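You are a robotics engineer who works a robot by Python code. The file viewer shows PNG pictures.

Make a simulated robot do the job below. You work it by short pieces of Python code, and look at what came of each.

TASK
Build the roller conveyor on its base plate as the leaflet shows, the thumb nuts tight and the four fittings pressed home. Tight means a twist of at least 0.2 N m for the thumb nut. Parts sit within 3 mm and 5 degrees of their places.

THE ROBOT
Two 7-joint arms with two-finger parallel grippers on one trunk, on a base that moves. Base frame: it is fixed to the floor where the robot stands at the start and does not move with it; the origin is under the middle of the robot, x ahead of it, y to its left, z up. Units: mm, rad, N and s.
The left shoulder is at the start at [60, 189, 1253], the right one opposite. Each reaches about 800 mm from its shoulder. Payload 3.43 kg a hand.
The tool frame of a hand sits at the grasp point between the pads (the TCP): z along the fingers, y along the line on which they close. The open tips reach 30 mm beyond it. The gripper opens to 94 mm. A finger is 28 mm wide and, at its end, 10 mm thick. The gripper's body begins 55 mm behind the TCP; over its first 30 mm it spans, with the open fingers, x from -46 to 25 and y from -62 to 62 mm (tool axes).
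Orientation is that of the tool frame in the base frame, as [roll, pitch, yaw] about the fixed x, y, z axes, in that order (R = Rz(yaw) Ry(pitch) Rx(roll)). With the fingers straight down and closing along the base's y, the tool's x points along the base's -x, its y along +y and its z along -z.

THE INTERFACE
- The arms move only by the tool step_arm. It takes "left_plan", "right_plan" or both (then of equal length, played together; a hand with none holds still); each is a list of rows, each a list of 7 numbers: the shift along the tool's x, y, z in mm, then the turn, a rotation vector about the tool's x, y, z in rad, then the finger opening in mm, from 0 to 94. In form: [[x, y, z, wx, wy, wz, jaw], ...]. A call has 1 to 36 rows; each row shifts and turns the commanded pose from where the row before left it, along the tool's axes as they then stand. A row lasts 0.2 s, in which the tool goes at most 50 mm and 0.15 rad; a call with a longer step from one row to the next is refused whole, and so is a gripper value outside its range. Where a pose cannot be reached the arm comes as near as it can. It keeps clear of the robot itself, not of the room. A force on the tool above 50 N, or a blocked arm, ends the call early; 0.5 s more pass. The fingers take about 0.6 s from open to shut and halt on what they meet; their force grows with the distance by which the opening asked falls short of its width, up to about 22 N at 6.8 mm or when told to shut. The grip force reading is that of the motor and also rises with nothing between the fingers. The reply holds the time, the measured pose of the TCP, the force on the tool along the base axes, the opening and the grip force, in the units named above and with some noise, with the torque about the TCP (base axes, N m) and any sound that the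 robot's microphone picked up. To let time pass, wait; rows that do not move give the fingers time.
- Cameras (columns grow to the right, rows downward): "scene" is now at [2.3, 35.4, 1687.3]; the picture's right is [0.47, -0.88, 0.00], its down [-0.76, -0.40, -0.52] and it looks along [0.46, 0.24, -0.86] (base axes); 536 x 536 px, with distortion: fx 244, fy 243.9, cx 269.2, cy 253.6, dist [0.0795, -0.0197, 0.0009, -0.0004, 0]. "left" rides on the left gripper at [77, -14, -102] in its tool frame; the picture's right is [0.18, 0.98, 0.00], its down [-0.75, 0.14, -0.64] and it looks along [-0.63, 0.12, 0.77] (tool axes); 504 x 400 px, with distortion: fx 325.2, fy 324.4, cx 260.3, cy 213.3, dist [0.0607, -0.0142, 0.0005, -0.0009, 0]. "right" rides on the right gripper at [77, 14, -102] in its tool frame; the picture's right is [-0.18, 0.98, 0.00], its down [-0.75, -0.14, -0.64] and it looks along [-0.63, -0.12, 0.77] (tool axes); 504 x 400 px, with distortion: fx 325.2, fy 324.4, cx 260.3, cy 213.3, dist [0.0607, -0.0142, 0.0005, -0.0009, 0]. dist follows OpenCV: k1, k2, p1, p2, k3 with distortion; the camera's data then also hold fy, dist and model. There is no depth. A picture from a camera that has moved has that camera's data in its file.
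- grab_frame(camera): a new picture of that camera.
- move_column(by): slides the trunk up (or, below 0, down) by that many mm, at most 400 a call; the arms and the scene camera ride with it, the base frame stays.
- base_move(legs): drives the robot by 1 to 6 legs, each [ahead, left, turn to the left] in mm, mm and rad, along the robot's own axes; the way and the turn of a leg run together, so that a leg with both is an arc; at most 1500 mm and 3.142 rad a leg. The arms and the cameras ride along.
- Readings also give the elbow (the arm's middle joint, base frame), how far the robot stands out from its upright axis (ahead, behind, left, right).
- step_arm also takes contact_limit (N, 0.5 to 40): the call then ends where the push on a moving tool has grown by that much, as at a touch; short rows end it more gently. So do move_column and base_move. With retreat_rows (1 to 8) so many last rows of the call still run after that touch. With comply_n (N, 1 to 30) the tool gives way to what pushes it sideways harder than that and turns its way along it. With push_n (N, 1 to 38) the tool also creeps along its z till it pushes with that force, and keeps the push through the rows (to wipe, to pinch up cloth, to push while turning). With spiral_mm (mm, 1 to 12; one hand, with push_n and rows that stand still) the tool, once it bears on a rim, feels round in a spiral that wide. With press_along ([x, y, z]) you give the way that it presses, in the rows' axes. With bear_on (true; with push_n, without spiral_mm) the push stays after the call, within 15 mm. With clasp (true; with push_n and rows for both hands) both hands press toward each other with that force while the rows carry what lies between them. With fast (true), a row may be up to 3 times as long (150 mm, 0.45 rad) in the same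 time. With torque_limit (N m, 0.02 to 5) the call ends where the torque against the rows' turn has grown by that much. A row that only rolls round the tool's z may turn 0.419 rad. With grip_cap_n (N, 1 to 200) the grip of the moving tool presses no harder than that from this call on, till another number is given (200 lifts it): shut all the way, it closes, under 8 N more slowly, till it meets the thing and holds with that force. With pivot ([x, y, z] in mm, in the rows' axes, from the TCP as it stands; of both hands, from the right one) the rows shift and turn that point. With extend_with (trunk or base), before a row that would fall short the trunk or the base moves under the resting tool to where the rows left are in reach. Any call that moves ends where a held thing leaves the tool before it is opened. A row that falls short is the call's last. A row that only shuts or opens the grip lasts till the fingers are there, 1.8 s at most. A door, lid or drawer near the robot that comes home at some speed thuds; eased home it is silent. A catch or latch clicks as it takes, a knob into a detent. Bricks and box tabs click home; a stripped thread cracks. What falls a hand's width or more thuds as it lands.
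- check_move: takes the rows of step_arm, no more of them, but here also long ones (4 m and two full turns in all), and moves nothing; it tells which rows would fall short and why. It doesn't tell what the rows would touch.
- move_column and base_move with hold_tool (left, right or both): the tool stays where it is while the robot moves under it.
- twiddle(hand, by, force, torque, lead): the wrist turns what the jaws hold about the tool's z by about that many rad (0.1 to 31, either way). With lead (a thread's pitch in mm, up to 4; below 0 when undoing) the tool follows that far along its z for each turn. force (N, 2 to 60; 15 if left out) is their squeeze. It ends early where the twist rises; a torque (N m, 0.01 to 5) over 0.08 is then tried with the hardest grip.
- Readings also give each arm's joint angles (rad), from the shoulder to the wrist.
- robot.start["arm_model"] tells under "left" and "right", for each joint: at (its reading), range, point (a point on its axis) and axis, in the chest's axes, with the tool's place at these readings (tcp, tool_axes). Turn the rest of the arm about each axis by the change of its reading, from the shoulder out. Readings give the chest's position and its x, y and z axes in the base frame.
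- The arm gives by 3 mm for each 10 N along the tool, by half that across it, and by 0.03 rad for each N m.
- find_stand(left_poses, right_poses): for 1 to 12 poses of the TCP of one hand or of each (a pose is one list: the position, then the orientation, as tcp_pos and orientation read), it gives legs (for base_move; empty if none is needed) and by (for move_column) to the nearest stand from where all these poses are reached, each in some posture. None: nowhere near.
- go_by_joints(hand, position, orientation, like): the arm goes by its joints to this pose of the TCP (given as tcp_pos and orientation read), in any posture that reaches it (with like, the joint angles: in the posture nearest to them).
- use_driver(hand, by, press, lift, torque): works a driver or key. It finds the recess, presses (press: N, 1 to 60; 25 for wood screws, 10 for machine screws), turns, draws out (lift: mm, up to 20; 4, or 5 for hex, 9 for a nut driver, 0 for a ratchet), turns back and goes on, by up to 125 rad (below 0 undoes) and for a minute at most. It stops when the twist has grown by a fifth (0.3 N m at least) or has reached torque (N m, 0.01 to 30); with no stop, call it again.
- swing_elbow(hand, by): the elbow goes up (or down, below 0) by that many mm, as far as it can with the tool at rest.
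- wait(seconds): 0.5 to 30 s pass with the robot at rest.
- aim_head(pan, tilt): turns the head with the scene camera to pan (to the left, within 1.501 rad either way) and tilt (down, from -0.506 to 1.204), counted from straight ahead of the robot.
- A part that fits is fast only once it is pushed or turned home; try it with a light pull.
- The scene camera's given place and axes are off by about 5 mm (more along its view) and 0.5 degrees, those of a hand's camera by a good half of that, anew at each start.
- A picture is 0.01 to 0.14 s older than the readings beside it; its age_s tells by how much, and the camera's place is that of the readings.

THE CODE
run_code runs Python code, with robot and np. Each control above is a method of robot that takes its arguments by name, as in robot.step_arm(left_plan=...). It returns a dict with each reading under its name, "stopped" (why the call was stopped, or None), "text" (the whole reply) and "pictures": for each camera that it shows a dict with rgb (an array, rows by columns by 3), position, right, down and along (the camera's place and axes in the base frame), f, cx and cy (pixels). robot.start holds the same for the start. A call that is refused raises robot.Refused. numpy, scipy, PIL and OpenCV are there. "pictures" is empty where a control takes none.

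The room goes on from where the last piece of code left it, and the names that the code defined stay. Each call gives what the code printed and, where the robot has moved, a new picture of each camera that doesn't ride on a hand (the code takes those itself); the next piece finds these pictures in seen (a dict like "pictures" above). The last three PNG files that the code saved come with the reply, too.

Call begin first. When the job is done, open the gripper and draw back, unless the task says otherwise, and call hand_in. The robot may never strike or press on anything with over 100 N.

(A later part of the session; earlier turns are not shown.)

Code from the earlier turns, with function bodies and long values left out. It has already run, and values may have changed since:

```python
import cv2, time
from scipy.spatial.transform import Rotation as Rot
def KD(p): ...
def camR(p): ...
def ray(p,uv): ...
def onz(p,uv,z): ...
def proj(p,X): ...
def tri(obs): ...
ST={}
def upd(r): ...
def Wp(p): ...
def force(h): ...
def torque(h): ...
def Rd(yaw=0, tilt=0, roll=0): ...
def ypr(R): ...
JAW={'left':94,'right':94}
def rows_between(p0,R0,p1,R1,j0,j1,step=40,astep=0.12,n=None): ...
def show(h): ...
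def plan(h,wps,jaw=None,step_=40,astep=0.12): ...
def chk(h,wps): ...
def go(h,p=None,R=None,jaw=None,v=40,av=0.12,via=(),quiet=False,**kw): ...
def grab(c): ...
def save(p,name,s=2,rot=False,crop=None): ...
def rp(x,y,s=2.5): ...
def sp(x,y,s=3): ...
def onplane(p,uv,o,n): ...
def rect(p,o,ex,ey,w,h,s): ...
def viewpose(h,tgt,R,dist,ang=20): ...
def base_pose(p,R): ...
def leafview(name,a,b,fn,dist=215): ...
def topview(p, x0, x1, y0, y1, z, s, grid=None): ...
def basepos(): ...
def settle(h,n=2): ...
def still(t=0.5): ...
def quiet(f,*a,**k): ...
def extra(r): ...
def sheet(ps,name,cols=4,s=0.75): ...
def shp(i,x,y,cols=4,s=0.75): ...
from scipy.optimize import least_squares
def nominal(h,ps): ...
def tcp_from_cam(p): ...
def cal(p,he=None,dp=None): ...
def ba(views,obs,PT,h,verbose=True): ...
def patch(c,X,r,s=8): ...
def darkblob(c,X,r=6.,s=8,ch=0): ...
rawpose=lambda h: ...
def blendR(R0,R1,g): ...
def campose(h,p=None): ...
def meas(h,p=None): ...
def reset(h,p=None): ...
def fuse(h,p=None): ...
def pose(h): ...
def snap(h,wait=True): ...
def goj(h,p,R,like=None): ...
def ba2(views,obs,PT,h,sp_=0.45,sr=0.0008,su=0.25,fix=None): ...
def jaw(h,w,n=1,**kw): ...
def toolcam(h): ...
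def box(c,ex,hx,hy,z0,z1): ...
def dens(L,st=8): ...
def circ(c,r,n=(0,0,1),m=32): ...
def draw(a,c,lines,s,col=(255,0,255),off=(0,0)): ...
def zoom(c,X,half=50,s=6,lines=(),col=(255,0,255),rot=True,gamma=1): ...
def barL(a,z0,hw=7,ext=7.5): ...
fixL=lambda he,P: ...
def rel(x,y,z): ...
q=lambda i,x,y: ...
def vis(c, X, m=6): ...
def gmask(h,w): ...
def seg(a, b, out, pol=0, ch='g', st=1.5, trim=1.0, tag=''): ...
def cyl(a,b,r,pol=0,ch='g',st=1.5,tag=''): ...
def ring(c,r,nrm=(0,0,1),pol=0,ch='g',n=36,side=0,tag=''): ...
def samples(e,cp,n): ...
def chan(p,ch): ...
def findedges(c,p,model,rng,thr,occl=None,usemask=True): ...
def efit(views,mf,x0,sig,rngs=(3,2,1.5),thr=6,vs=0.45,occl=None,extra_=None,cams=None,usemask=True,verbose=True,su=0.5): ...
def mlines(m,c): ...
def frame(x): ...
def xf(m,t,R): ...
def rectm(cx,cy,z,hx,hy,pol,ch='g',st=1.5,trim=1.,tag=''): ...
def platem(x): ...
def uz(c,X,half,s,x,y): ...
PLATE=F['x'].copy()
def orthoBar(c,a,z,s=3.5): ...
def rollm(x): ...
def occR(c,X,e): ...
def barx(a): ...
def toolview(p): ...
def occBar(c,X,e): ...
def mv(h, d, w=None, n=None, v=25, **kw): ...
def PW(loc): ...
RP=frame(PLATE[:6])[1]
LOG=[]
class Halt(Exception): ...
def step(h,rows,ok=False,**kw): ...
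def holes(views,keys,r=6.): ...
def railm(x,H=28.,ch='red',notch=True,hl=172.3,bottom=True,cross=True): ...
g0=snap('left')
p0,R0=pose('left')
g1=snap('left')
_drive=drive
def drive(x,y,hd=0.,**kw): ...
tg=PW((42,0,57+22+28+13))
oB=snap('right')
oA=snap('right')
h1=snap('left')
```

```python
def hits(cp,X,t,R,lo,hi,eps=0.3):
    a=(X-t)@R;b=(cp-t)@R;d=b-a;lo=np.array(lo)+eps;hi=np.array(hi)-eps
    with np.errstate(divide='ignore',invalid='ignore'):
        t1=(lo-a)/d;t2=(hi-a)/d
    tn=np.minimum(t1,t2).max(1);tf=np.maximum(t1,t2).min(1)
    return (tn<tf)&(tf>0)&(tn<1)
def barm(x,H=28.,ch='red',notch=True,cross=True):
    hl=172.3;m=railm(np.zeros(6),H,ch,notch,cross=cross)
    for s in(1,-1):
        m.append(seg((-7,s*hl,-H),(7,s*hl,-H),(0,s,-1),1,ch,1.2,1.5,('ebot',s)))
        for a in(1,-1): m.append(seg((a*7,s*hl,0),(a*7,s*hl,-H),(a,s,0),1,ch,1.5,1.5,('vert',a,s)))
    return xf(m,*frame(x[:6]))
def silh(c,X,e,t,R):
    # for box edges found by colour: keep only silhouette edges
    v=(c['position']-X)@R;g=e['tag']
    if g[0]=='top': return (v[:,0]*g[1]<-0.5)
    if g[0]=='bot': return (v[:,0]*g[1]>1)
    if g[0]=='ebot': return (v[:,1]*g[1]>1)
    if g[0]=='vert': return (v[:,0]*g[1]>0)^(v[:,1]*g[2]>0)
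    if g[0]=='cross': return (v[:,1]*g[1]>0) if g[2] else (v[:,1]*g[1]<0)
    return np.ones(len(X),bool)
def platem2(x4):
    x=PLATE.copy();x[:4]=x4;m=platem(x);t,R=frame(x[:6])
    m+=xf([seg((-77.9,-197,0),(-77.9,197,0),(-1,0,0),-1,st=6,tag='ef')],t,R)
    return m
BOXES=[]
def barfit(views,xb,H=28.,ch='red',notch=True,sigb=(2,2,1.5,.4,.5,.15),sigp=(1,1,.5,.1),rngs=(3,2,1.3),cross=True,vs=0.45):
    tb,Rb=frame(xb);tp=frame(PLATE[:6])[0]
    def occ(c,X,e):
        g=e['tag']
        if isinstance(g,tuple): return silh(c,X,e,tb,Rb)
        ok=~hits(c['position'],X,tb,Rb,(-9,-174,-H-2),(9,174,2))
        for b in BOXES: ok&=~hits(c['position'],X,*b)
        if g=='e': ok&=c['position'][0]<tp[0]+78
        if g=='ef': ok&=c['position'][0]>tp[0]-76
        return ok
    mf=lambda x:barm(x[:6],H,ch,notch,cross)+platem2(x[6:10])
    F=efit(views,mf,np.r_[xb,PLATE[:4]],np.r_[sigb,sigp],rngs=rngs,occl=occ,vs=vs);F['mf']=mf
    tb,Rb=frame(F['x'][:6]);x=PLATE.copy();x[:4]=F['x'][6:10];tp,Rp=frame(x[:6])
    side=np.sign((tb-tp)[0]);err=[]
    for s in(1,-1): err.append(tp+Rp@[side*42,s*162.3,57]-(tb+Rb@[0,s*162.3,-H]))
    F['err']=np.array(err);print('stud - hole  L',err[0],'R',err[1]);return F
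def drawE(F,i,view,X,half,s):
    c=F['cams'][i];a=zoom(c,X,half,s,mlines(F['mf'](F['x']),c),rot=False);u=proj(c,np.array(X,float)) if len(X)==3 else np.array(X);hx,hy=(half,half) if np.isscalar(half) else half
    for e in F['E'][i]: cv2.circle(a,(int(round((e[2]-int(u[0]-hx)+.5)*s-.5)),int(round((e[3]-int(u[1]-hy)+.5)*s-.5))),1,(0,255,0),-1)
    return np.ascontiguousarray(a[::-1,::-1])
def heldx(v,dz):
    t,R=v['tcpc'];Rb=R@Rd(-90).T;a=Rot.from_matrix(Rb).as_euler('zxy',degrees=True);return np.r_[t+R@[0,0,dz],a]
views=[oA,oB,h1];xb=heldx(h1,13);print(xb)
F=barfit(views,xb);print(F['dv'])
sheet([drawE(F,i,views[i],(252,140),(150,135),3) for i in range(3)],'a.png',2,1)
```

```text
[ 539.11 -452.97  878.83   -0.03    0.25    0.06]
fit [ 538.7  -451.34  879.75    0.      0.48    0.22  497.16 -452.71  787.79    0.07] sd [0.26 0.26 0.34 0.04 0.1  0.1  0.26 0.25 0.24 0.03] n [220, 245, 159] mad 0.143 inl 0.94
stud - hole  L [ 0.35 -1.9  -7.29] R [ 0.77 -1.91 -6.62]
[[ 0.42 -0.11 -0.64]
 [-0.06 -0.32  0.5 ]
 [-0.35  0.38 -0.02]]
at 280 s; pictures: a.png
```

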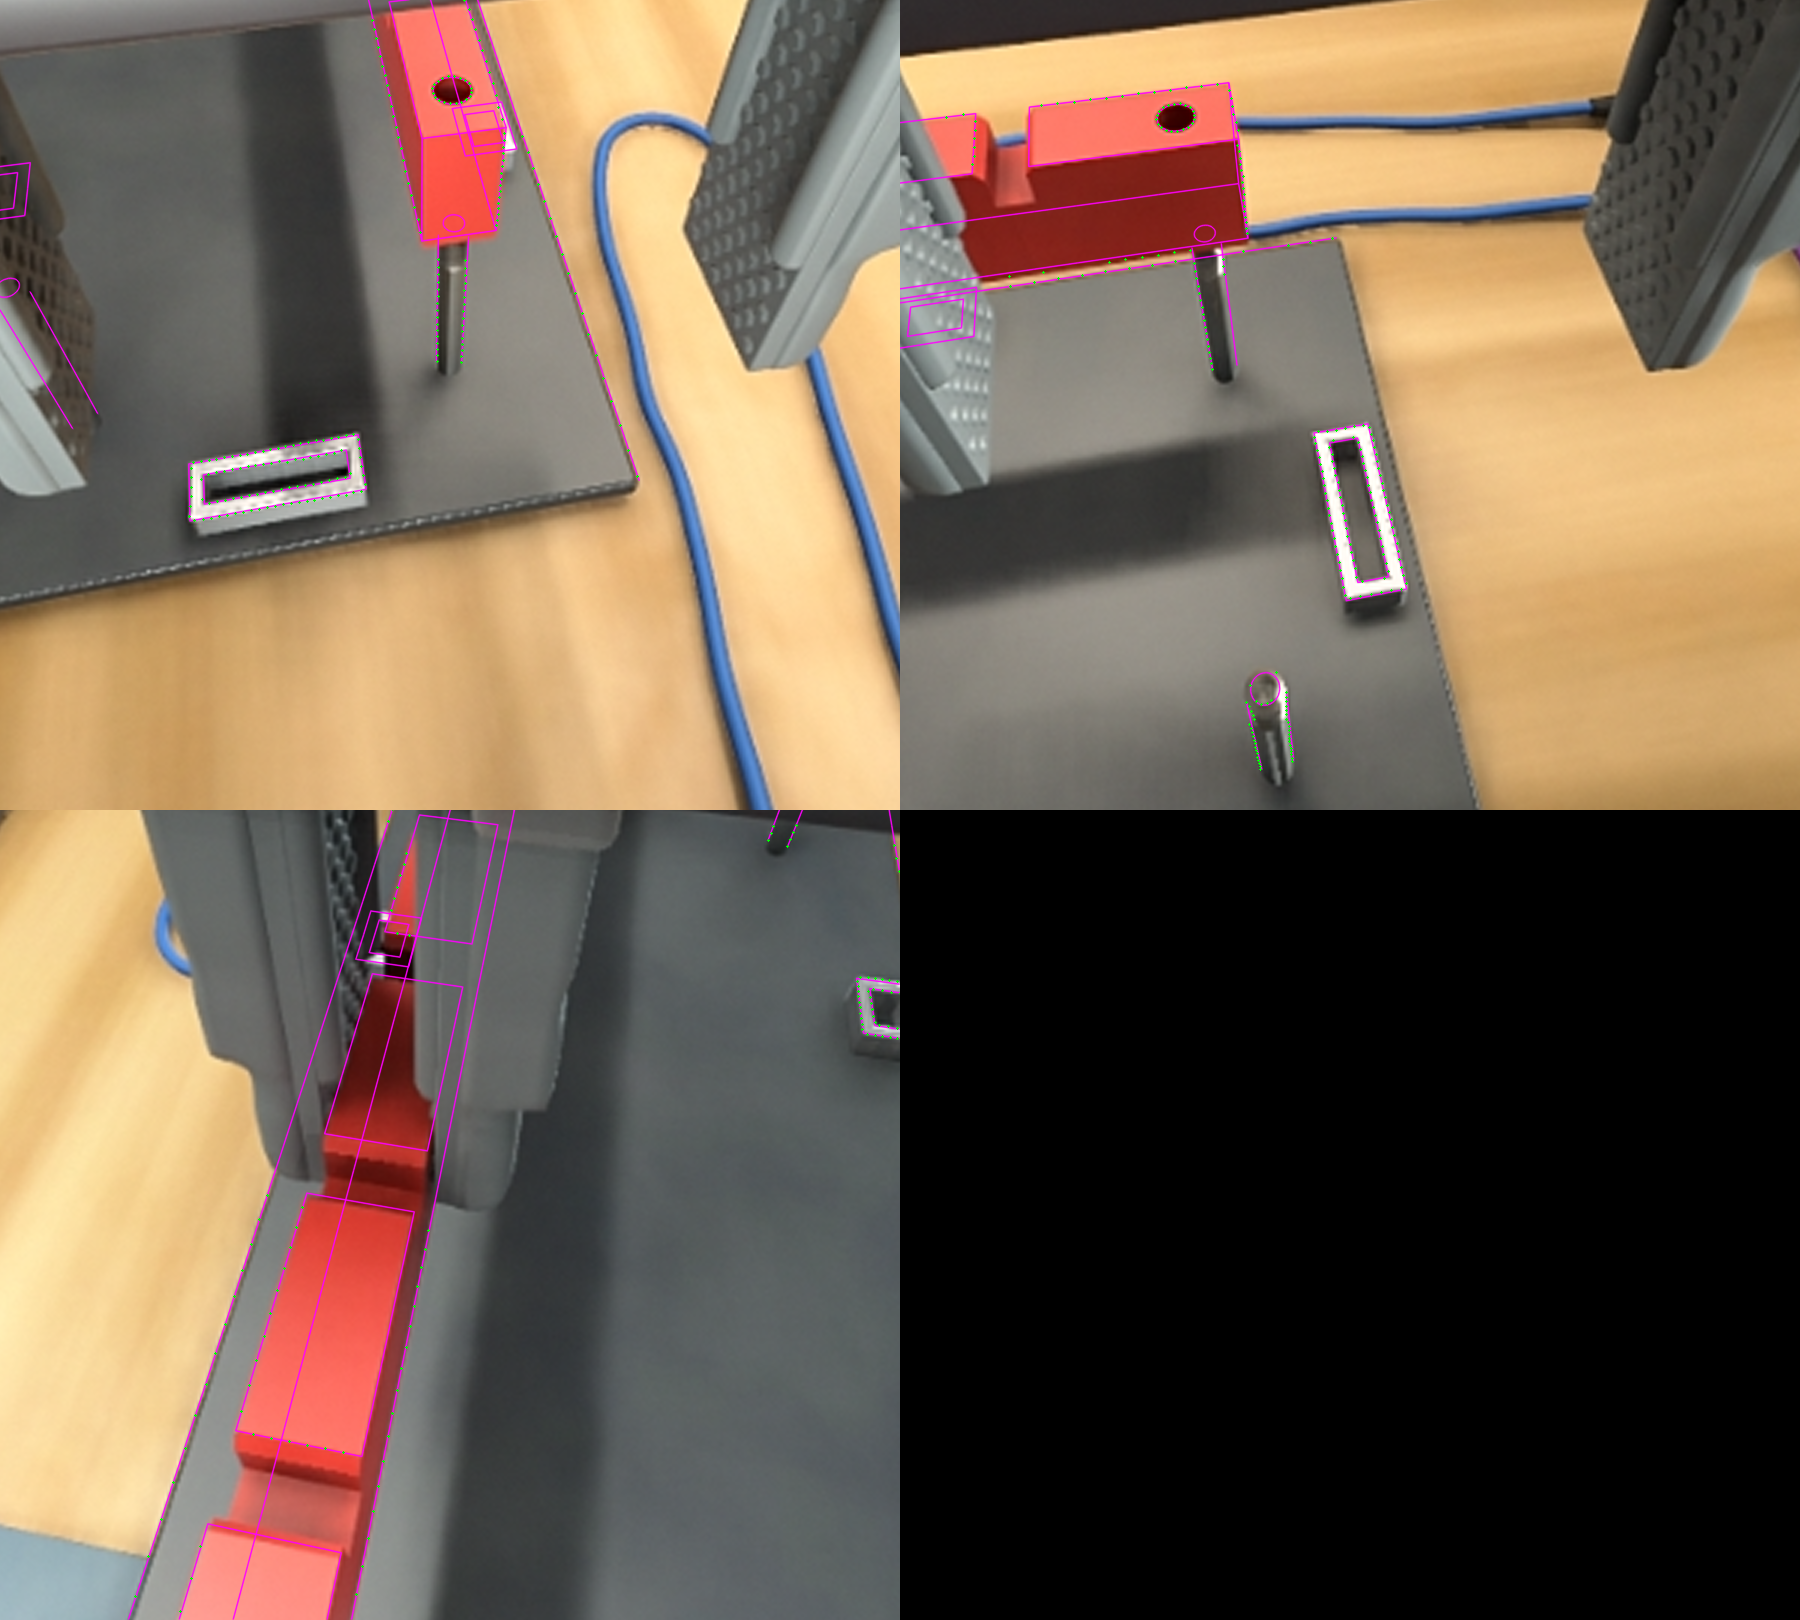

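```python
for H in(29,30,31):
    F=barfit(views,F['x'][:6],H=H)
F=barfit(views,F['x'][:6],H=30)
sheet([drawE(F,i,views[i],F['x'][:3]+[0,-162,-30],(50,70),6) for i in range(2)],'a.png',2,1)
```

```text
fit [ 538.74 -451.34  879.49   -0.01    0.38    0.24  497.11 -452.7   787.82    0.07] sd [0.27 0.26 0.35 0.04 0.1  0.1  0.26 0.25 0.25 0.03] n [237, 244, 159] mad 0.147 inl 0.91
stud - hole  L [ 0.23 -1.86 -5.73] R [ 0.73 -1.86 -5.62]
fit [ 538.8  -451.34  879.37   -0.03    0.34    0.15  497.12 -452.72  787.79    0.07] sd [0.27 0.25 0.34 0.04 0.09 0.1  0.26 0.25 0.25 0.03] n [237, 242, 160] mad 0.139 inl 0.93
stud - hole  L [ 0.12 -1.87 -4.51] R [ 0.68 -1.86 -4.65]
fit [ 538.81 -451.3   879.46   -0.03    0.37   -0.02  497.17 -452.71  787.73    0.06] sd [0.27 0.26 0.35 0.04 0.1  0.1  0.26 0.25 0.25 0.03] n [233, 242, 160] mad 0.153 inl 0.91
stud - hole  L [ 0.07 -1.92 -3.75] R [ 0.61 -1.92 -3.71]
fit [ 538.74 -451.33  879.51   -0.02    0.38    0.03  497.13 -452.7   787.79    0.07] sd [0.27 0.25 0.34 0.04 0.09 0.1  0.26 0.25 0.25 0.03] n [233, 243, 160] mad 0.141 inl 0.93
stud - hole  L [ 0.14 -1.88 -4.78] R [ 0.66 -1.88 -4.65]
at 280 s; pictures: a.png
```

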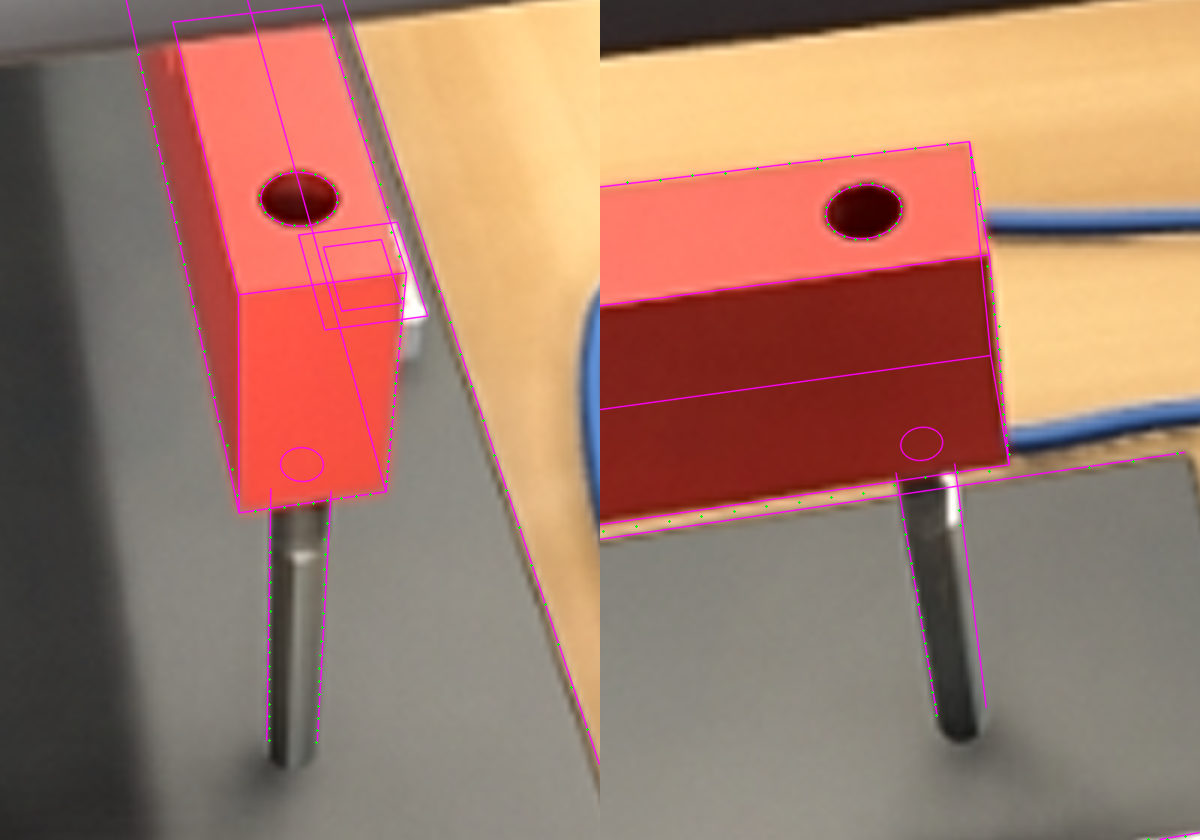

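```python
def nudge(h,d,dyaw=0,drx=0):
    p,R=pose(h);R1=Rot.from_euler('zx',[dyaw,drx],degrees=True).as_matrix()@R
    return go(h,p+np.array(d,float),R1,v=4,quiet=True)
def observe(x,z=897):
    A=((x-14,-655,z),Rd(90));B=((x-44,-630,z+5),Rd(0));up=max(z+25,925);out={}
    first='A' if ypr(pose('right')[1])[0]>45 else 'B'
    for k in([first]+[q for q in'AB' if q!=first]):
        p,R=A if k=='A' else B;p0,R0=pose('right')
        via=[] if k==first else[((p0[0],-665,up),R0),((p[0],-665,up),R)]
        go('right',p,R,via=via,quiet=True);out[k]=snap('right')
    return [out['A'],out['B'],snap('left')]
def fixbar(F,dz=0):
    e=F['err'];dyaw=np.degrees((e[1,0]-e[0,0])/324.6);d=[e[:,0].mean(),e[:,1].mean(),dz];print('nudge',np.round(d,2),round(dyaw,3))
    nudge('left',d,dyaw);xb=F['x'][:6].copy();xb[:3]+=d;xb[3]+=dyaw;return xb
xb=fixbar(F,-2)
views=observe(539);F=barfit(views,xb,H=30);show('left')
```

```text
nudge [ 0.4  -1.88 -2.  ] 0.091
fit [ 538.83 -453.24  877.28    0.      0.38    0.05  497.37 -452.49  787.92    0.09] sd [0.27 0.25 0.33 0.04 0.09 0.09 0.26 0.25 0.25 0.03] n [239, 246, 160] mad 0.118 inl 0.96
stud - hole  L [ 0.32  0.26 -2.41] R [ 0.8   0.26 -2.31]
left p [ 539.42 -454.79  889.81] ypr [-89.96  -0.29  -0.04] F [ 0.1  0.4 -1.6] T [-0.04  0.02  0.02] w 13.6 gf 22.4 stop: None t 286.7
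at 287 s; pictures: scene
```

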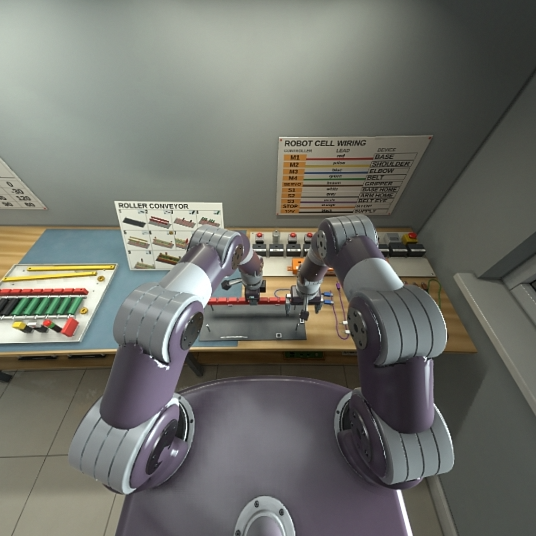

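```python
xb=fixbar(F,0)
views=observe(539);F=barfit(views,xb,H=30);show('left')
```

```text
nudge [0.56 0.26 0.  ] 0.085
fit [ 539.88 -452.68  876.5     0.37    0.2     0.3   497.41 -452.46  787.91   -0.03] sd [0.27 0.26 0.32 0.04 0.09 0.1  0.26 0.25 0.25 0.03] n [231, 244, 161] mad 0.135 inl 0.95
stud - hole  L [ 0.82 -0.26 -1.15] R [-1.47 -0.26 -2.03]
left p [ 539.98 -454.53  889.81] ypr [-89.87  -0.29  -0.04] F [ 0.47 -1.04 -1.3 ] T [-0.03 -0.02 -0.01] w 13.6 gf 21.6 stop: None t 293.5
at 294 s; pictures: scene
```

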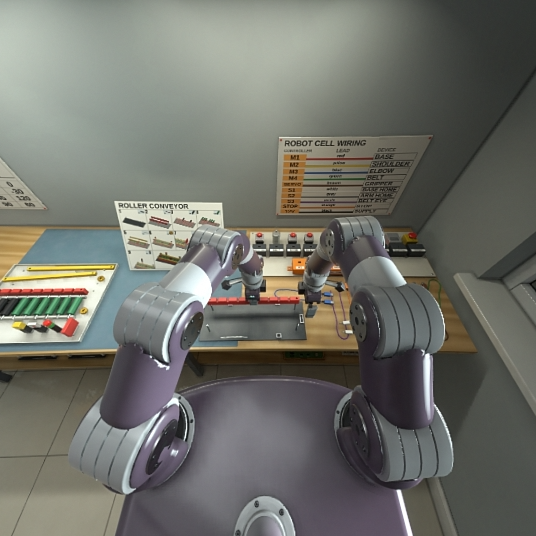

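```python
def efit(views,mf,x0,sig,rngs=(3,2,1.5),thr=6,vs=0.45,occl=None,extra_=None,cams=None,usemask=True,verbose=True,su=0.5,vr=0.0012):
    x0=np.array(x0,float);sig=np.array(sig,float);nx=len(x0);V=len(views);free=vs>0 and cams is None
    z=np.r_[x0,np.zeros(6*V if free else 0)];base=cams or[cal(p) for p in views];sv=np.tile([vs]*3+[vr]*3,V) if free else 1
    def cam(i,z):
        if not free: return base[i]
        d=z[nx+6*i:nx+6*i+6];c=dict(base[i]);Q=Rot.from_rotvec(d[3:]).as_matrix();t=views[i]['tcpc'][0]
        c['position']=t+Q@(c['position']-t)+d[:3]
        for k in('right','down','along'): c[k]=Q@c[k]
        return c
    for rng in rngs:
        m=mf(z[:nx]);ns=[e['n'] if e else 0 for e in m]
        E=[findedges(cam(i,z),views[i],m,rng,thr,occl,usemask) for i in range(V)]
        def f(z,raw=False):
            m=mf(z[:nx]);r=[]
            for i in range(V):
                if not len(E[i]): continue
                c=cam(i,z);X=np.zeros((len(E[i]),3))
                for j in np.unique(E[i][:,0]).astype(int):
                    k=E[i][:,0]==j;X[k]=samples(m[j],c['position'],ns[j])[0][E[i][k,1].astype(int)]
                r.append(((proj(c,X)-E[i][:,2:4])*E[i][:,4:6]).sum(1))
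            r=np.concatenate(r) if r else np.zeros(0)
            if raw: return r
            k=0.35*max(1,rng/2);r=np.sign(r)*k*np.sqrt(np.log1p((r/k)**2))/su
            ex=[] if extra_ is None else extra_(z[:nx],[cam(i,z) for i in range(V)])
            return np.r_[r,(z[:nx]-x0)/sig,z[nx:]/sv,ex]
        s=least_squares(f,z,x_scale='jac',max_nfev=15);z=s.x
    r=f(z,True);sd=np.sqrt(np.diag(np.linalg.inv(s.jac.T@s.jac)))[:nx]
    if verbose: print('fit',z[:nx],'sd',sd,'n',[len(e) for e in E],'mad',np.median(np.abs(r)).round(3) if len(r) else None,'inl',np.mean(np.abs(r)<.6).round(2) if len(r) else None)
    return dict(x=z[:nx],sd=sd,cams=[cam(i,z) for i in range(V)],E=E,r=r,dv=z[nx:].reshape(-1,6))
F=barfit(views,F['x'][:6],H=30);print(F['dv'][:,:3],np.degrees(F['dv'][:,3:]),ST['left_joint angles'])
xb=F['x'][:6].copy()
for dy in(-0.1,-0.1,-0.1,-0.1):
    nudge('left',[0,0,0],dy);vv=[snap('right'),snap('left')];F=barfit(vv,xb,H=30,sigb=(2,.3,.2,.4,.05,.05));xb=F['x'][:6].copy()
    print(ypr(campose('left')[1]),ypr(rawpose('left')[1]),ST['left_joint angles'])
```

```text
fit [ 539.94 -452.65  876.35    0.37    0.16    0.42  497.44 -452.44  787.89   -0.02] sd [0.28 0.26 0.32 0.06 0.09 0.1  0.28 0.26 0.25 0.05] n [230, 244, 165] mad 0.135 inl 0.94
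stud - hole  L [ 0.81 -0.25 -0.9 ] R [-1.39 -0.25 -2.02]
[[ 0.08  0.81  0.08]
 [ 0.07 -0.19 -0.76]
 [-0.22 -0.64  0.54]] [[ 0.03 -0.04  0.  ]
 [ 0.01 -0.02  0.02]
 [-0.02 -0.02  0.03]] [-0.344, 0.908, 0.6, 1.189, -0.009, 0.445, -1.208]
fit [ 539.76 -453.05  876.49    0.31    0.15    0.4   497.41 -452.6   787.35   -0.03] sd [0.31 0.22 0.17 0.06 0.05 0.05 0.32 0.25 0.22 0.05] n [230, 161] mad 0.11 inl 0.95
stud - hole  L [ 0.81 -0.01 -1.56] R [-1.11 -0.01 -2.73]
[-89.61  -0.33  -0.14] [-89.64  -0.4   -0.03] [-0.342, 0.908, 0.6, 1.19, -0.009, 0.445, -1.21]
fit [ 539.77 -453.27  876.62    0.29    0.14    0.38  497.44 -452.78  787.41   -0.04] sd [0.31 0.22 0.17 0.06 0.05 0.05 0.32 0.25 0.22 0.05] n [230, 161] mad 0.097 inl 0.94
stud - hole  L [ 0.82  0.03 -1.59] R [-1.09  0.03 -2.82]
[-89.62  -0.33  -0.15] [-89.64  -0.4   -0.03] [-0.342, 0.908, 0.6, 1.19, -0.009, 0.445, -1.21]
fit [ 539.72 -453.51  876.65   -0.14    0.15    0.37  497.5  -452.61  787.67    0.  ] sd [0.31 0.22 0.17 0.06 0.05 0.05 0.32 0.25 0.22 0.05] n [230, 160] mad 0.096 inl 0.97
stud - hole  L [-0.45  0.46 -1.38] R [ 0.38  0.47 -2.59]
[-90.13  -0.28  -0.13] [-90.16  -0.23  -0.26] [-0.344, 0.911, 0.6, 1.187, -0.009, 0.447, -1.218]
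fit [ 539.73 -453.64  876.7    -0.17    0.15    0.36  497.51 -452.7   787.66   -0.02] sd [0.31 0.22 0.17 0.06 0.05 0.05 0.32 0.25 0.22 0.05] n [230, 160] mad 0.096 inl 0.97
stud - hole  L [-0.45  0.49 -1.44] R [ 0.38  0.5  -2.64]
[-90.12  -0.28  -0.13] [-90.16  -0.23  -0.26] [-0.344, 0.911, 0.6, 1.187, -0.009, 0.447, -1.218]
at 299 s; pictures: scene
```

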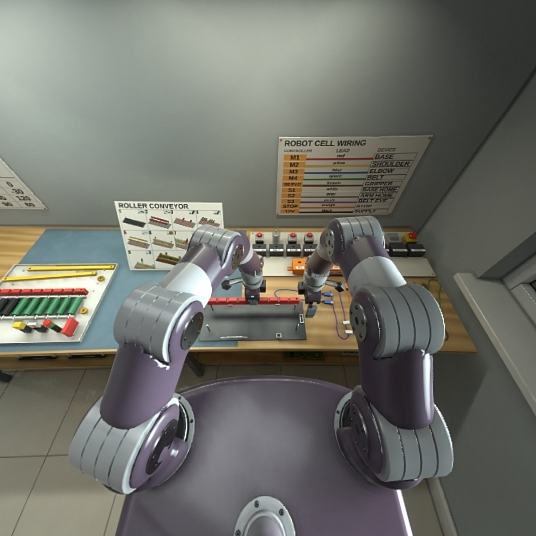

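```python
def fine(h,d=(0,0,0),dyaw=0,drx=0,dry=0,up=4.,sw=1.5):
    p,R=pose(h);p1=p+np.array(d,float);R1=Rot.from_euler('zxy',[dyaw,drx,dry],degrees=True).as_matrix()@R
    pm=p1+[0,0,up];Rm=Rot.from_euler('z',sw,degrees=True).as_matrix()@R1;j=JAW[h]
    rows=rows_between(p,R,pm,Rm,j,j,n=1)+[[0,0,0,0,0,0,j]]+rows_between(pm,Rm,p1,R1,j,j,n=1)+[[0,0,0,0,0,0,j]]
    return step(h,rows)
def fixbar(F,dz=0):
    e=F['err'];dyaw=np.degrees((e[1,0]-e[0,0])/324.6);d=[e[:,0].mean(),e[:,1].mean(),dz];print('nudge',np.round(d,2),round(dyaw,3))
    fine('left',d,dyaw);xb=F['x'][:6].copy();xb[:3]+=d;xb[3]+=dyaw;return xb
for it in range(3):
    xb=fixbar(F,0);vv=[snap('right'),snap('left')];F=barfit(vv,xb,H=30,sigb=(2,.6,.3,.4,.1,.1))
    print(ypr(campose('left')[1]))
    if np.abs(F['err'][:,:2]).max()<0.3: break
```

```text
nudge [-0.03  0.49  0.  ] 0.148
fit [ 539.71 -453.    876.74   -0.1     0.14    0.26  497.15 -453.06  787.76    0.06] sd [0.31 0.29 0.23 0.06 0.08 0.08 0.32 0.3  0.24 0.05] n [231, 160] mad 0.123 inl 0.97
stud - hole  L [-0.87 -0.45 -1.35] R [ 0.02 -0.44 -2.62]
[-89.95  -0.31   0.13]
nudge [-0.42 -0.45  0.  ] 0.158
fit [ 539.1  -453.44  876.78    0.04    0.18    0.22  497.31 -452.94  787.74    0.02] sd [0.31 0.28 0.23 0.06 0.08 0.08 0.32 0.3  0.24 0.05] n [231, 159] mad 0.101 inl 0.97
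stud - hole  L [ 0.38  0.06 -1.51] R [ 0.26  0.06 -2.56]
[-89.9   -0.46  -0.03]
nudge [0.32 0.06 0.  ] -0.02
fit [ 539.13 -453.48  876.97    0.08    0.21    0.24  497.39 -452.81  787.46    0.02] sd [0.31 0.28 0.23 0.06 0.08 0.08 0.32 0.3  0.24 0.05] n [231, 160] mad 0.101 inl 0.97
stud - hole  L [ 0.52  0.22 -2.08] R [ 0.23  0.23 -2.94]
[-89.87  -0.5   -0.15]
at 305 s; pictures: scene
```

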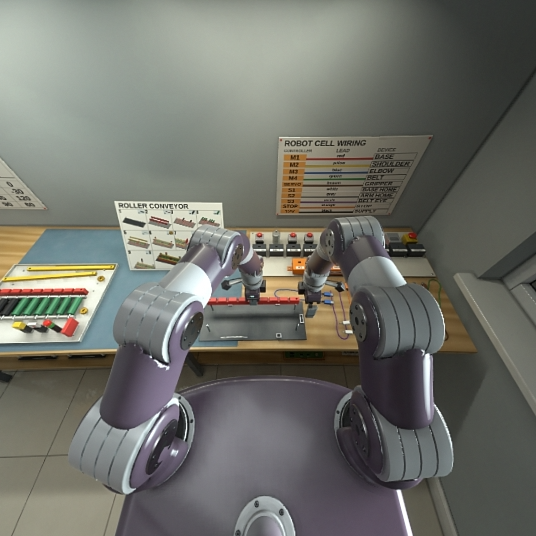

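```python
mv('left',[0.2,0.1,-12],v=1.5,contact_limit=4);still();show('left');print(ST['left_mean force'])
vv=[snap('right'),snap('left')];xb=F['x'][:6].copy();xb[2]=pose('left')[0][2]-13
F=barfit(vv,xb,H=30,sigb=(2,.6,1,.4,.3,.1));save(vv[0],'a.png',2,True)
```

```text
left p [ 539.59 -454.27  877.65] ypr [-89.87  -0.41  -0.06] F [ 0.1  0.4 -1.1] T [0.01 0.02 0.04] w 13.6 gf 22.2 stop: None t 307.7
[0.13, -0.03, -1.11]
fit [ 539.7  -453.44  864.98    0.17    0.31    0.22  497.23 -452.97  787.49    0.06] sd [0.32 0.29 0.38 0.06 0.15 0.08 0.32 0.3  0.28 0.05] n [253, 150] mad 0.096 inl 0.97
stud - hole  L [-0.05 -0.01  9.64] R [-0.67 -0.01  9.38]
at 309 s; pictures: scene, a.png
```

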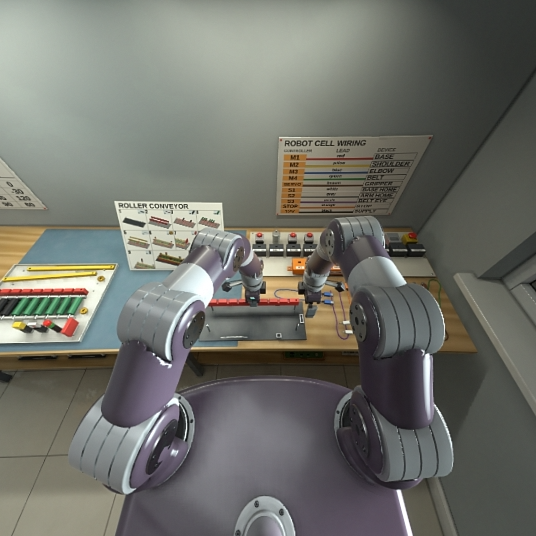

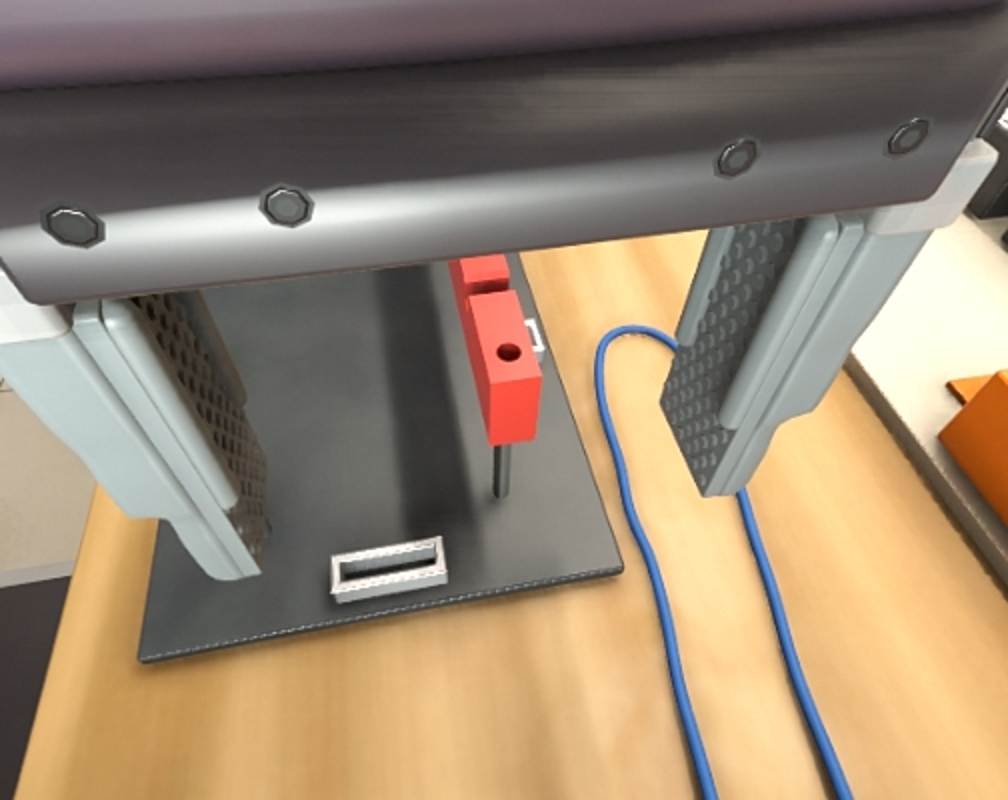

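```python
r=mv('left',[0,0,-42],v=3,contact_limit=5);still();show('left');print(ST['left_mean force'])
if not r['stopped']:
    r=mv('left',[0,0,-10],v=1,contact_limit=4);still();show('left');print(ST['left_mean force'])
vv=[snap('right'),snap('left')];xb=F['x'][:6].copy();xb[2]=pose('left')[0][2]-13
F=barfit(vv,xb,H=30,sigb=(2,.6,1,.4,.3,.1));sheet(vv,'a.png',2,1.6)
```

```text
left p [ 539.7  -454.35  835.76] ypr [-89.86  -0.42  -0.08] F [ 0.07  1.21 -1.3 ] T [ 0.02 -0.   -0.06] w 13.6 gf 21.7 stop: None t 312.4
[-0.21, 0.0, -1.06]
  >> stopped in row 8 (left hand): the force on the tool changed by as much as was asked; the commanded pose now lies on the row's line, as far along as the tool got
left p [ 538.5  -455.17  831.01] ypr [-89.88  -0.42  -0.13] F [-0.63  1.8   2.  ] T [ 0.41 -0.06  0.06] w 13.6 gf 22.2 stop: None t 315.0
[-0.49, 1.05, 0.19]
fit [ 538.88 -453.75  818.56    0.1     0.25    0.24  496.99 -453.17  787.63    0.04] sd [0.32 0.29 0.36 0.06 0.17 0.08 0.32 0.29 0.27 0.05] n [337, 103] mad 0.119 inl 0.94
stud - hole  L [ 0.39  0.12 56.39] R [ 0.05  0.12 55.76]
at 316 s; pictures: scene, a.png
```

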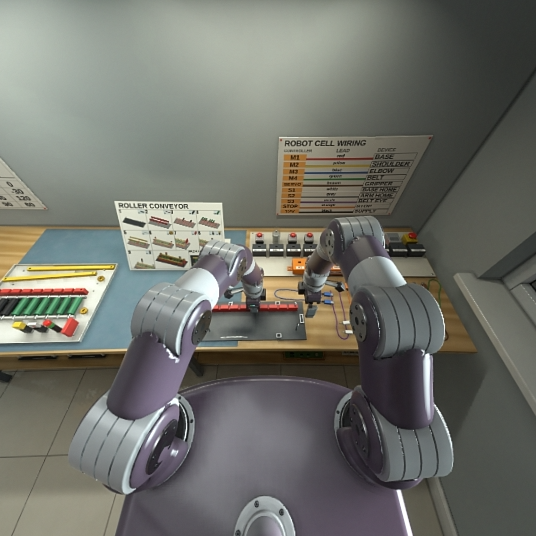

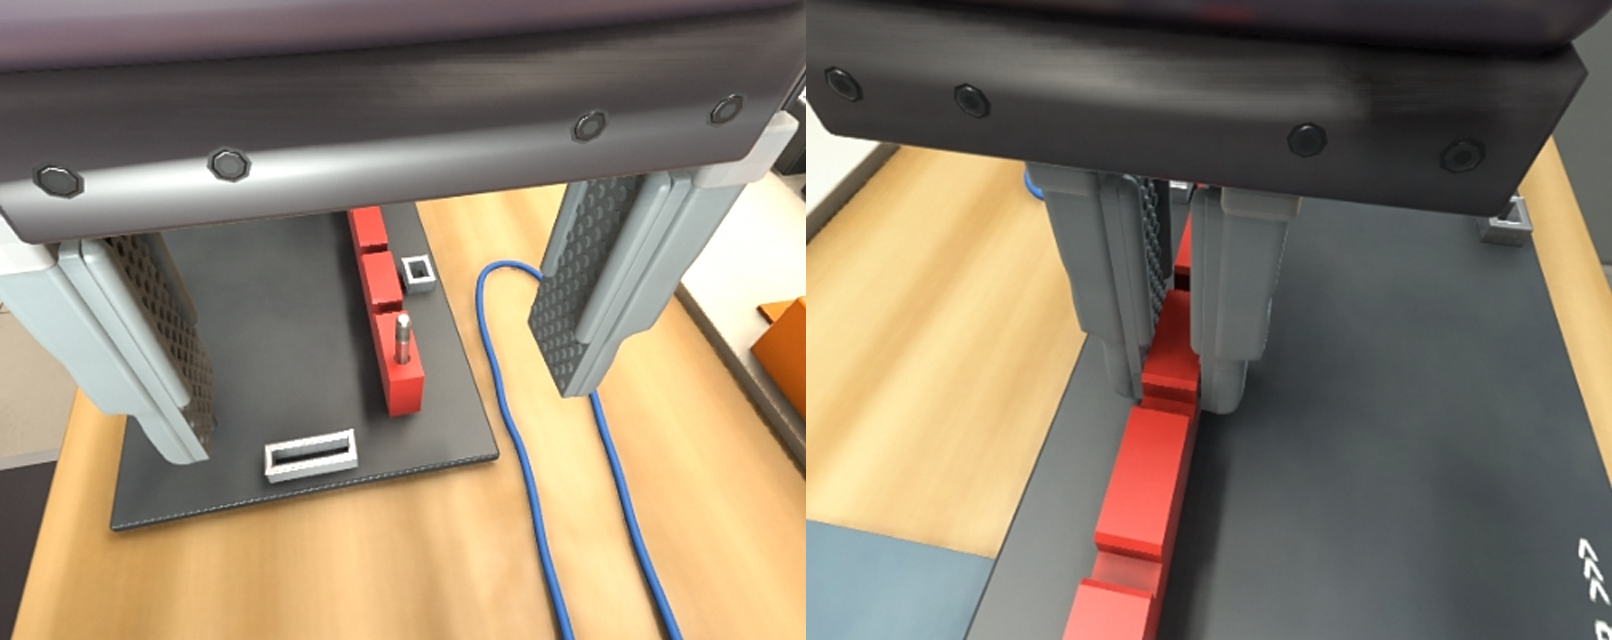

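```python
jaw('left',26);mv('left',[0,0,80],v=15);show('left')
w1=snap('left');w2=snap('right')
xb=F['x'][:6].copy();F=barfit([w2,w1],xb,H=30,sigb=(2,.6,1,.4,.3,.1))
def parkR():
    p,R=pose('right')
    go('right',rel(330,-330,1000),Rd(0),via=[((p[0],min(p[1],-680),max(p[2],960)),R),((470,-760,990),Rd(0))])
parkR()
go('left',rel(450,150,930),Rd(-90),jaw=18)
drive(135,200)
xb=barx('rA')
go('left',(xb[0],xb[1],813.6+36),Rd(-90+xb[3]),jaw=17.5,via=[((xb[0],xb[1],900),Rd(-90+xb[3]))],v=25)
def hoverbar(xb,H=30,ch='red',notch=True):
    v=snap('left');tb,Rb=frame(xb)
    mf=lambda x:barm(x,H,ch,notch)
    F=efit([v],mf,xb,[2,.7,.3,.2,.01,.01],vs=0,occl=lambda c,X,e:silh(c,X,e,tb,Rb),rngs=(2.5,1.5,1));F['mf']=mf
    t,R=v['tcpc'];d=F['x'][:3]-t;print('bar in tool',R.T@d,'dyaw',F['x'][3]-90-ypr(R)[0],'w',v['w']);return v,F,d
v,F,d=hoverbar(xb)
save(drawE(F,0,v,(252,140),(150,135),3),'a.png',1)
```

```text
left p [ 538.34 -454.77  910.39] ypr [-89.81  -0.48  -0.08] F [ 0.76 -0.06 -0.1 ] T [ 0.02 -0.01  0.  ] w 25.7 gf 0.1 stop: None t 318.1
fit [ 538.96 -453.48  818.19    0.1     0.23    0.2   497.05 -452.91  787.4     0.07] sd [0.32 0.29 0.4  0.06 0.18 0.09 0.32 0.29 0.27 0.05] n [339, 300] mad 0.137 inl 0.92
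stud - hole  L [ 0.27  0.13 56.57] R [ 0.1   0.14 55.85]
right p [ 395.98 -827.18  999.75] ypr [-0.12  0.12  0.26] F [-0.62  0.1   0.4 ] T [-0.   -0.01 -0.02] w 93.8 gf 0.1 stop: None t 323.4
left p [ 517.61 -346.17  929.85] ypr [-89.93   0.14   0.01] F [ 0.49  0.08 -0.2 ] T [0. 0. 0.] w 17.9 gf 0.1 stop: None t 324.4
base [134.97 193.49] 0.0 None 328.8
left p [629.91 395.12 849.45] ypr [-90.23   0.09  -0.08] F [ 0.53 -0.28  0.3 ] T [0.   0.   0.02] w 17.9 gf 0.2 stop: None t 330.5
fit [629.44 393.67 813.64  -0.52  -0.    -0.  ] sd [0.06 0.09 0.22 0.06 0.01 0.01] n [67] mad 0.07 inl 0.94
bar in tool [-1.52 -0.36 35.86] dyaw -0.3781253183966271 w 17.9
at 331 s; pictures: scene, a.png
```

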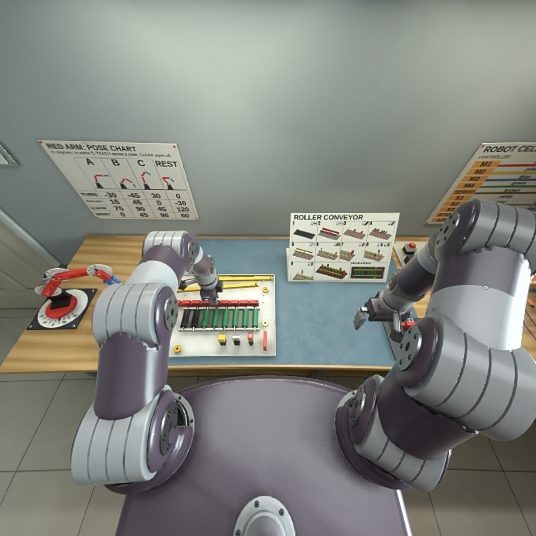

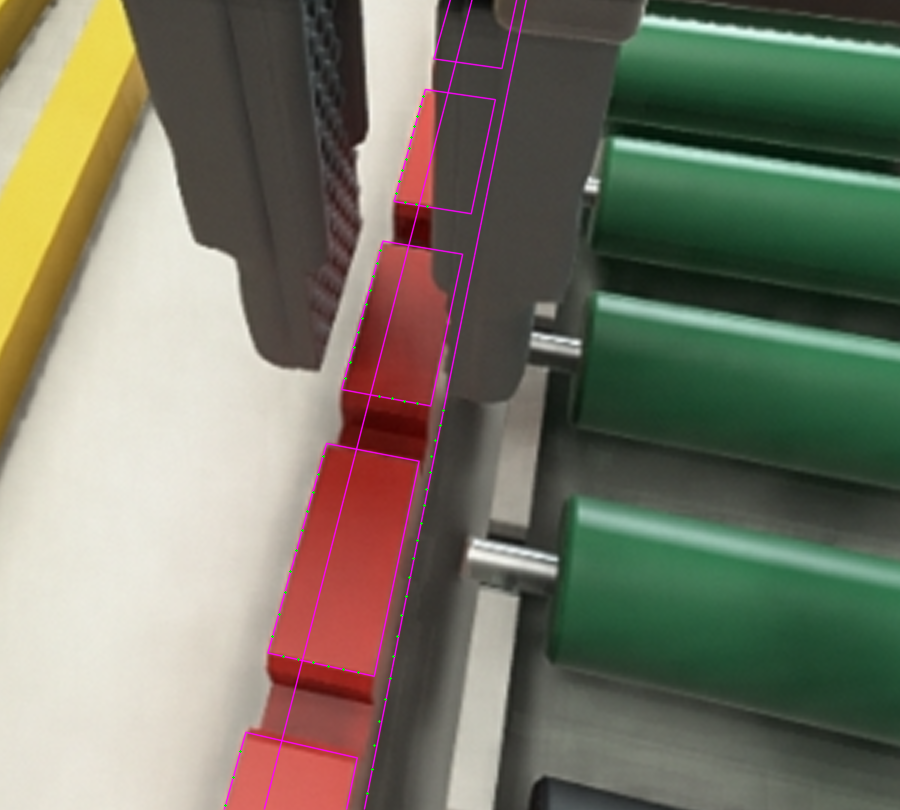

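```python
fine('left',[d[0],d[1]+0.3,0],-0.2,up=3)
mv('left',[0,0,d[2]+19.2],v=3,contact_limit=3);show('left')
assert not ST['stopped']
jaw('left',0);still();show('left');g0=snap('left')
mv('left',[0,0,6],v=3);still(1);show('left');print(ST['left_mean force'])
mv('left',[0,0,30],v=8);g1=snap('left');show('left')
sheet([zoom(g0,(252,130),(70,130),4),zoom(g1,(252,130),(70,130),4)],'c.png',2,1)
```

```text
left p [629.77 393.78 833.06] ypr [-90.54   0.06  -0.12] F [-0.09  0.05 -0.4 ] T [ 0.02 -0.    0.03] w 17.9 gf 0.0 stop: None t 333.5
left p [629.77 393.78 833.06] ypr [-90.54   0.06  -0.12] F [-0.03  0.58 -0.4 ] T [-0.07 -0.01  0.03] w 13.5 gf 22.4 stop: None t 334.6
left p [629.86 393.96 838.87] ypr [-90.56   0.08  -0.17] F [ 0.25  1.11 -1.4 ] T [-0.03 -0.03 -0.02] w 13.5 gf 21.7 stop: None t 336.8
[0.12, 0.36, -0.99]
left p [629.9 393.7 868.7] ypr [-90.58   0.05  -0.22] F [-0.86 -0.34 -1.8 ] T [0. 0. 0.] w 13.5 gf 21.9 stop: None t 338.5
at 338 s; pictures: scene, c.png
```

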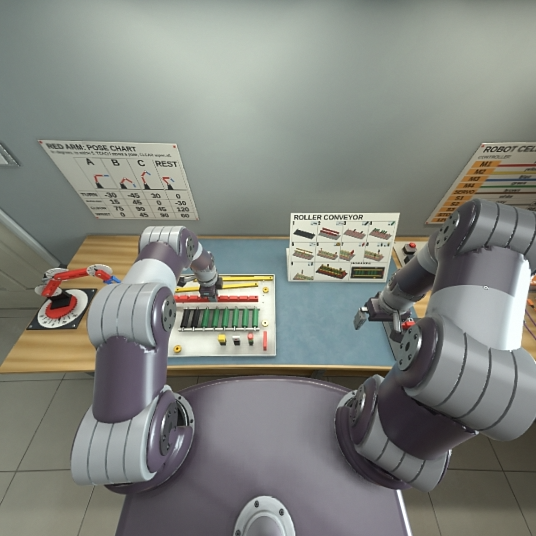

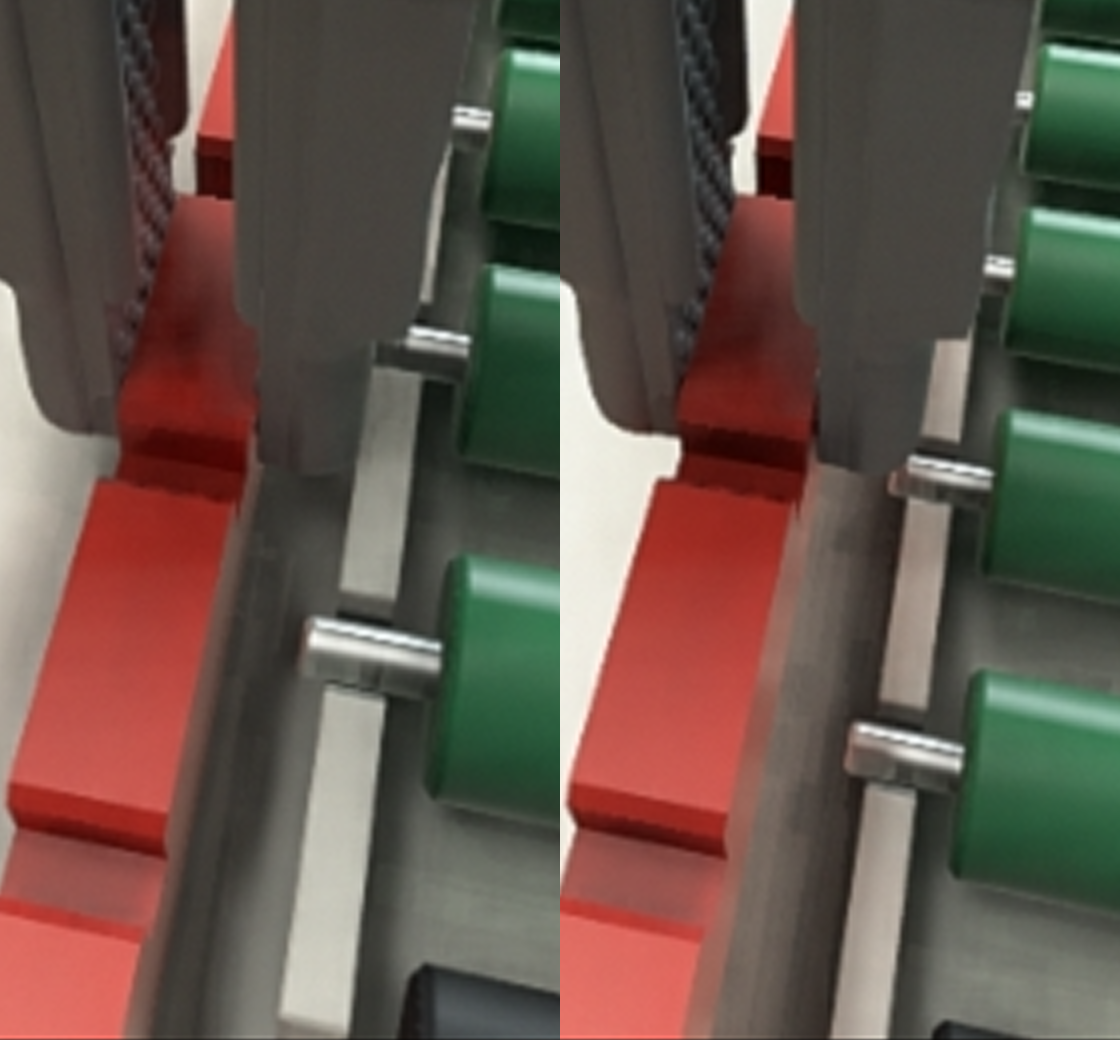

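```python
go('left',(610,390,922),Rd(-90),v=12)
drive(60,-490);show('left')
DZ=19.3
tg=PW((-42,0,57+6+30+DZ))
go('left',tg,RP@Rd(-90),via=[((tg[0],tg[1],920),RP@Rd(-90))],v=15)
go('right',(420,-680,940),Rd(0))
BOXES=[(PW((42,0,0)),RP,(-9,-174,0),(9,174,32))]
views=observe(455,902);xb=heldx(views[2],DZ);F=barfit(views,xb,H=30)
sheet([drawE(F,i,views[i],(252,140),(150,135),2) for i in range(3)],'a.png',3,1)
```

```text
left p [610.04 390.12 922.18] ypr [-90.02  -0.04   0.02] F [ 0.05  0.31 -1.2 ] T [-0.01  0.04 -0.02] w 13.5 gf 21.9 stop: None t 339.9
base [  56.09 -494.36] 0.34 None 344.3
left p [ 536.01 -292.96  922.49] ypr [-89.85   0.04   0.08] F [-0.26  0.36 -0.9 ] T [-0.01 -0.    0.02] w 13.5 gf 21.9 stop: None t 344.3
left p [ 454.88 -453.32  900.31] ypr [-89.81  -0.3    0.06] F [-0.58 -0.03 -1.5 ] T [-0.02  0.01 -0.02] w 13.5 gf 21.6 stop: None t 347.6
right p [ 419.96 -679.71  939.62] ypr [ 0.17 -0.06 -0.08] F [-0.44  0.23  0.4 ] T [0.   0.   0.01] w 93.8 gf 0.1 stop: None t 348.8
fit [ 454.56 -451.68  881.44    0.2     0.31   -0.13  497.49 -452.39  787.72    0.06] sd [0.28 0.26 0.37 0.06 0.11 0.1  0.28 0.27 0.25 0.04] n [294, 240, 131] mad 0.124 inl 0.94
stud - hole  L [ 1.27 -1.27 -6.58] R [ 0.45 -1.27 -6.86]
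at 355 s; pictures: scene, a.png
```

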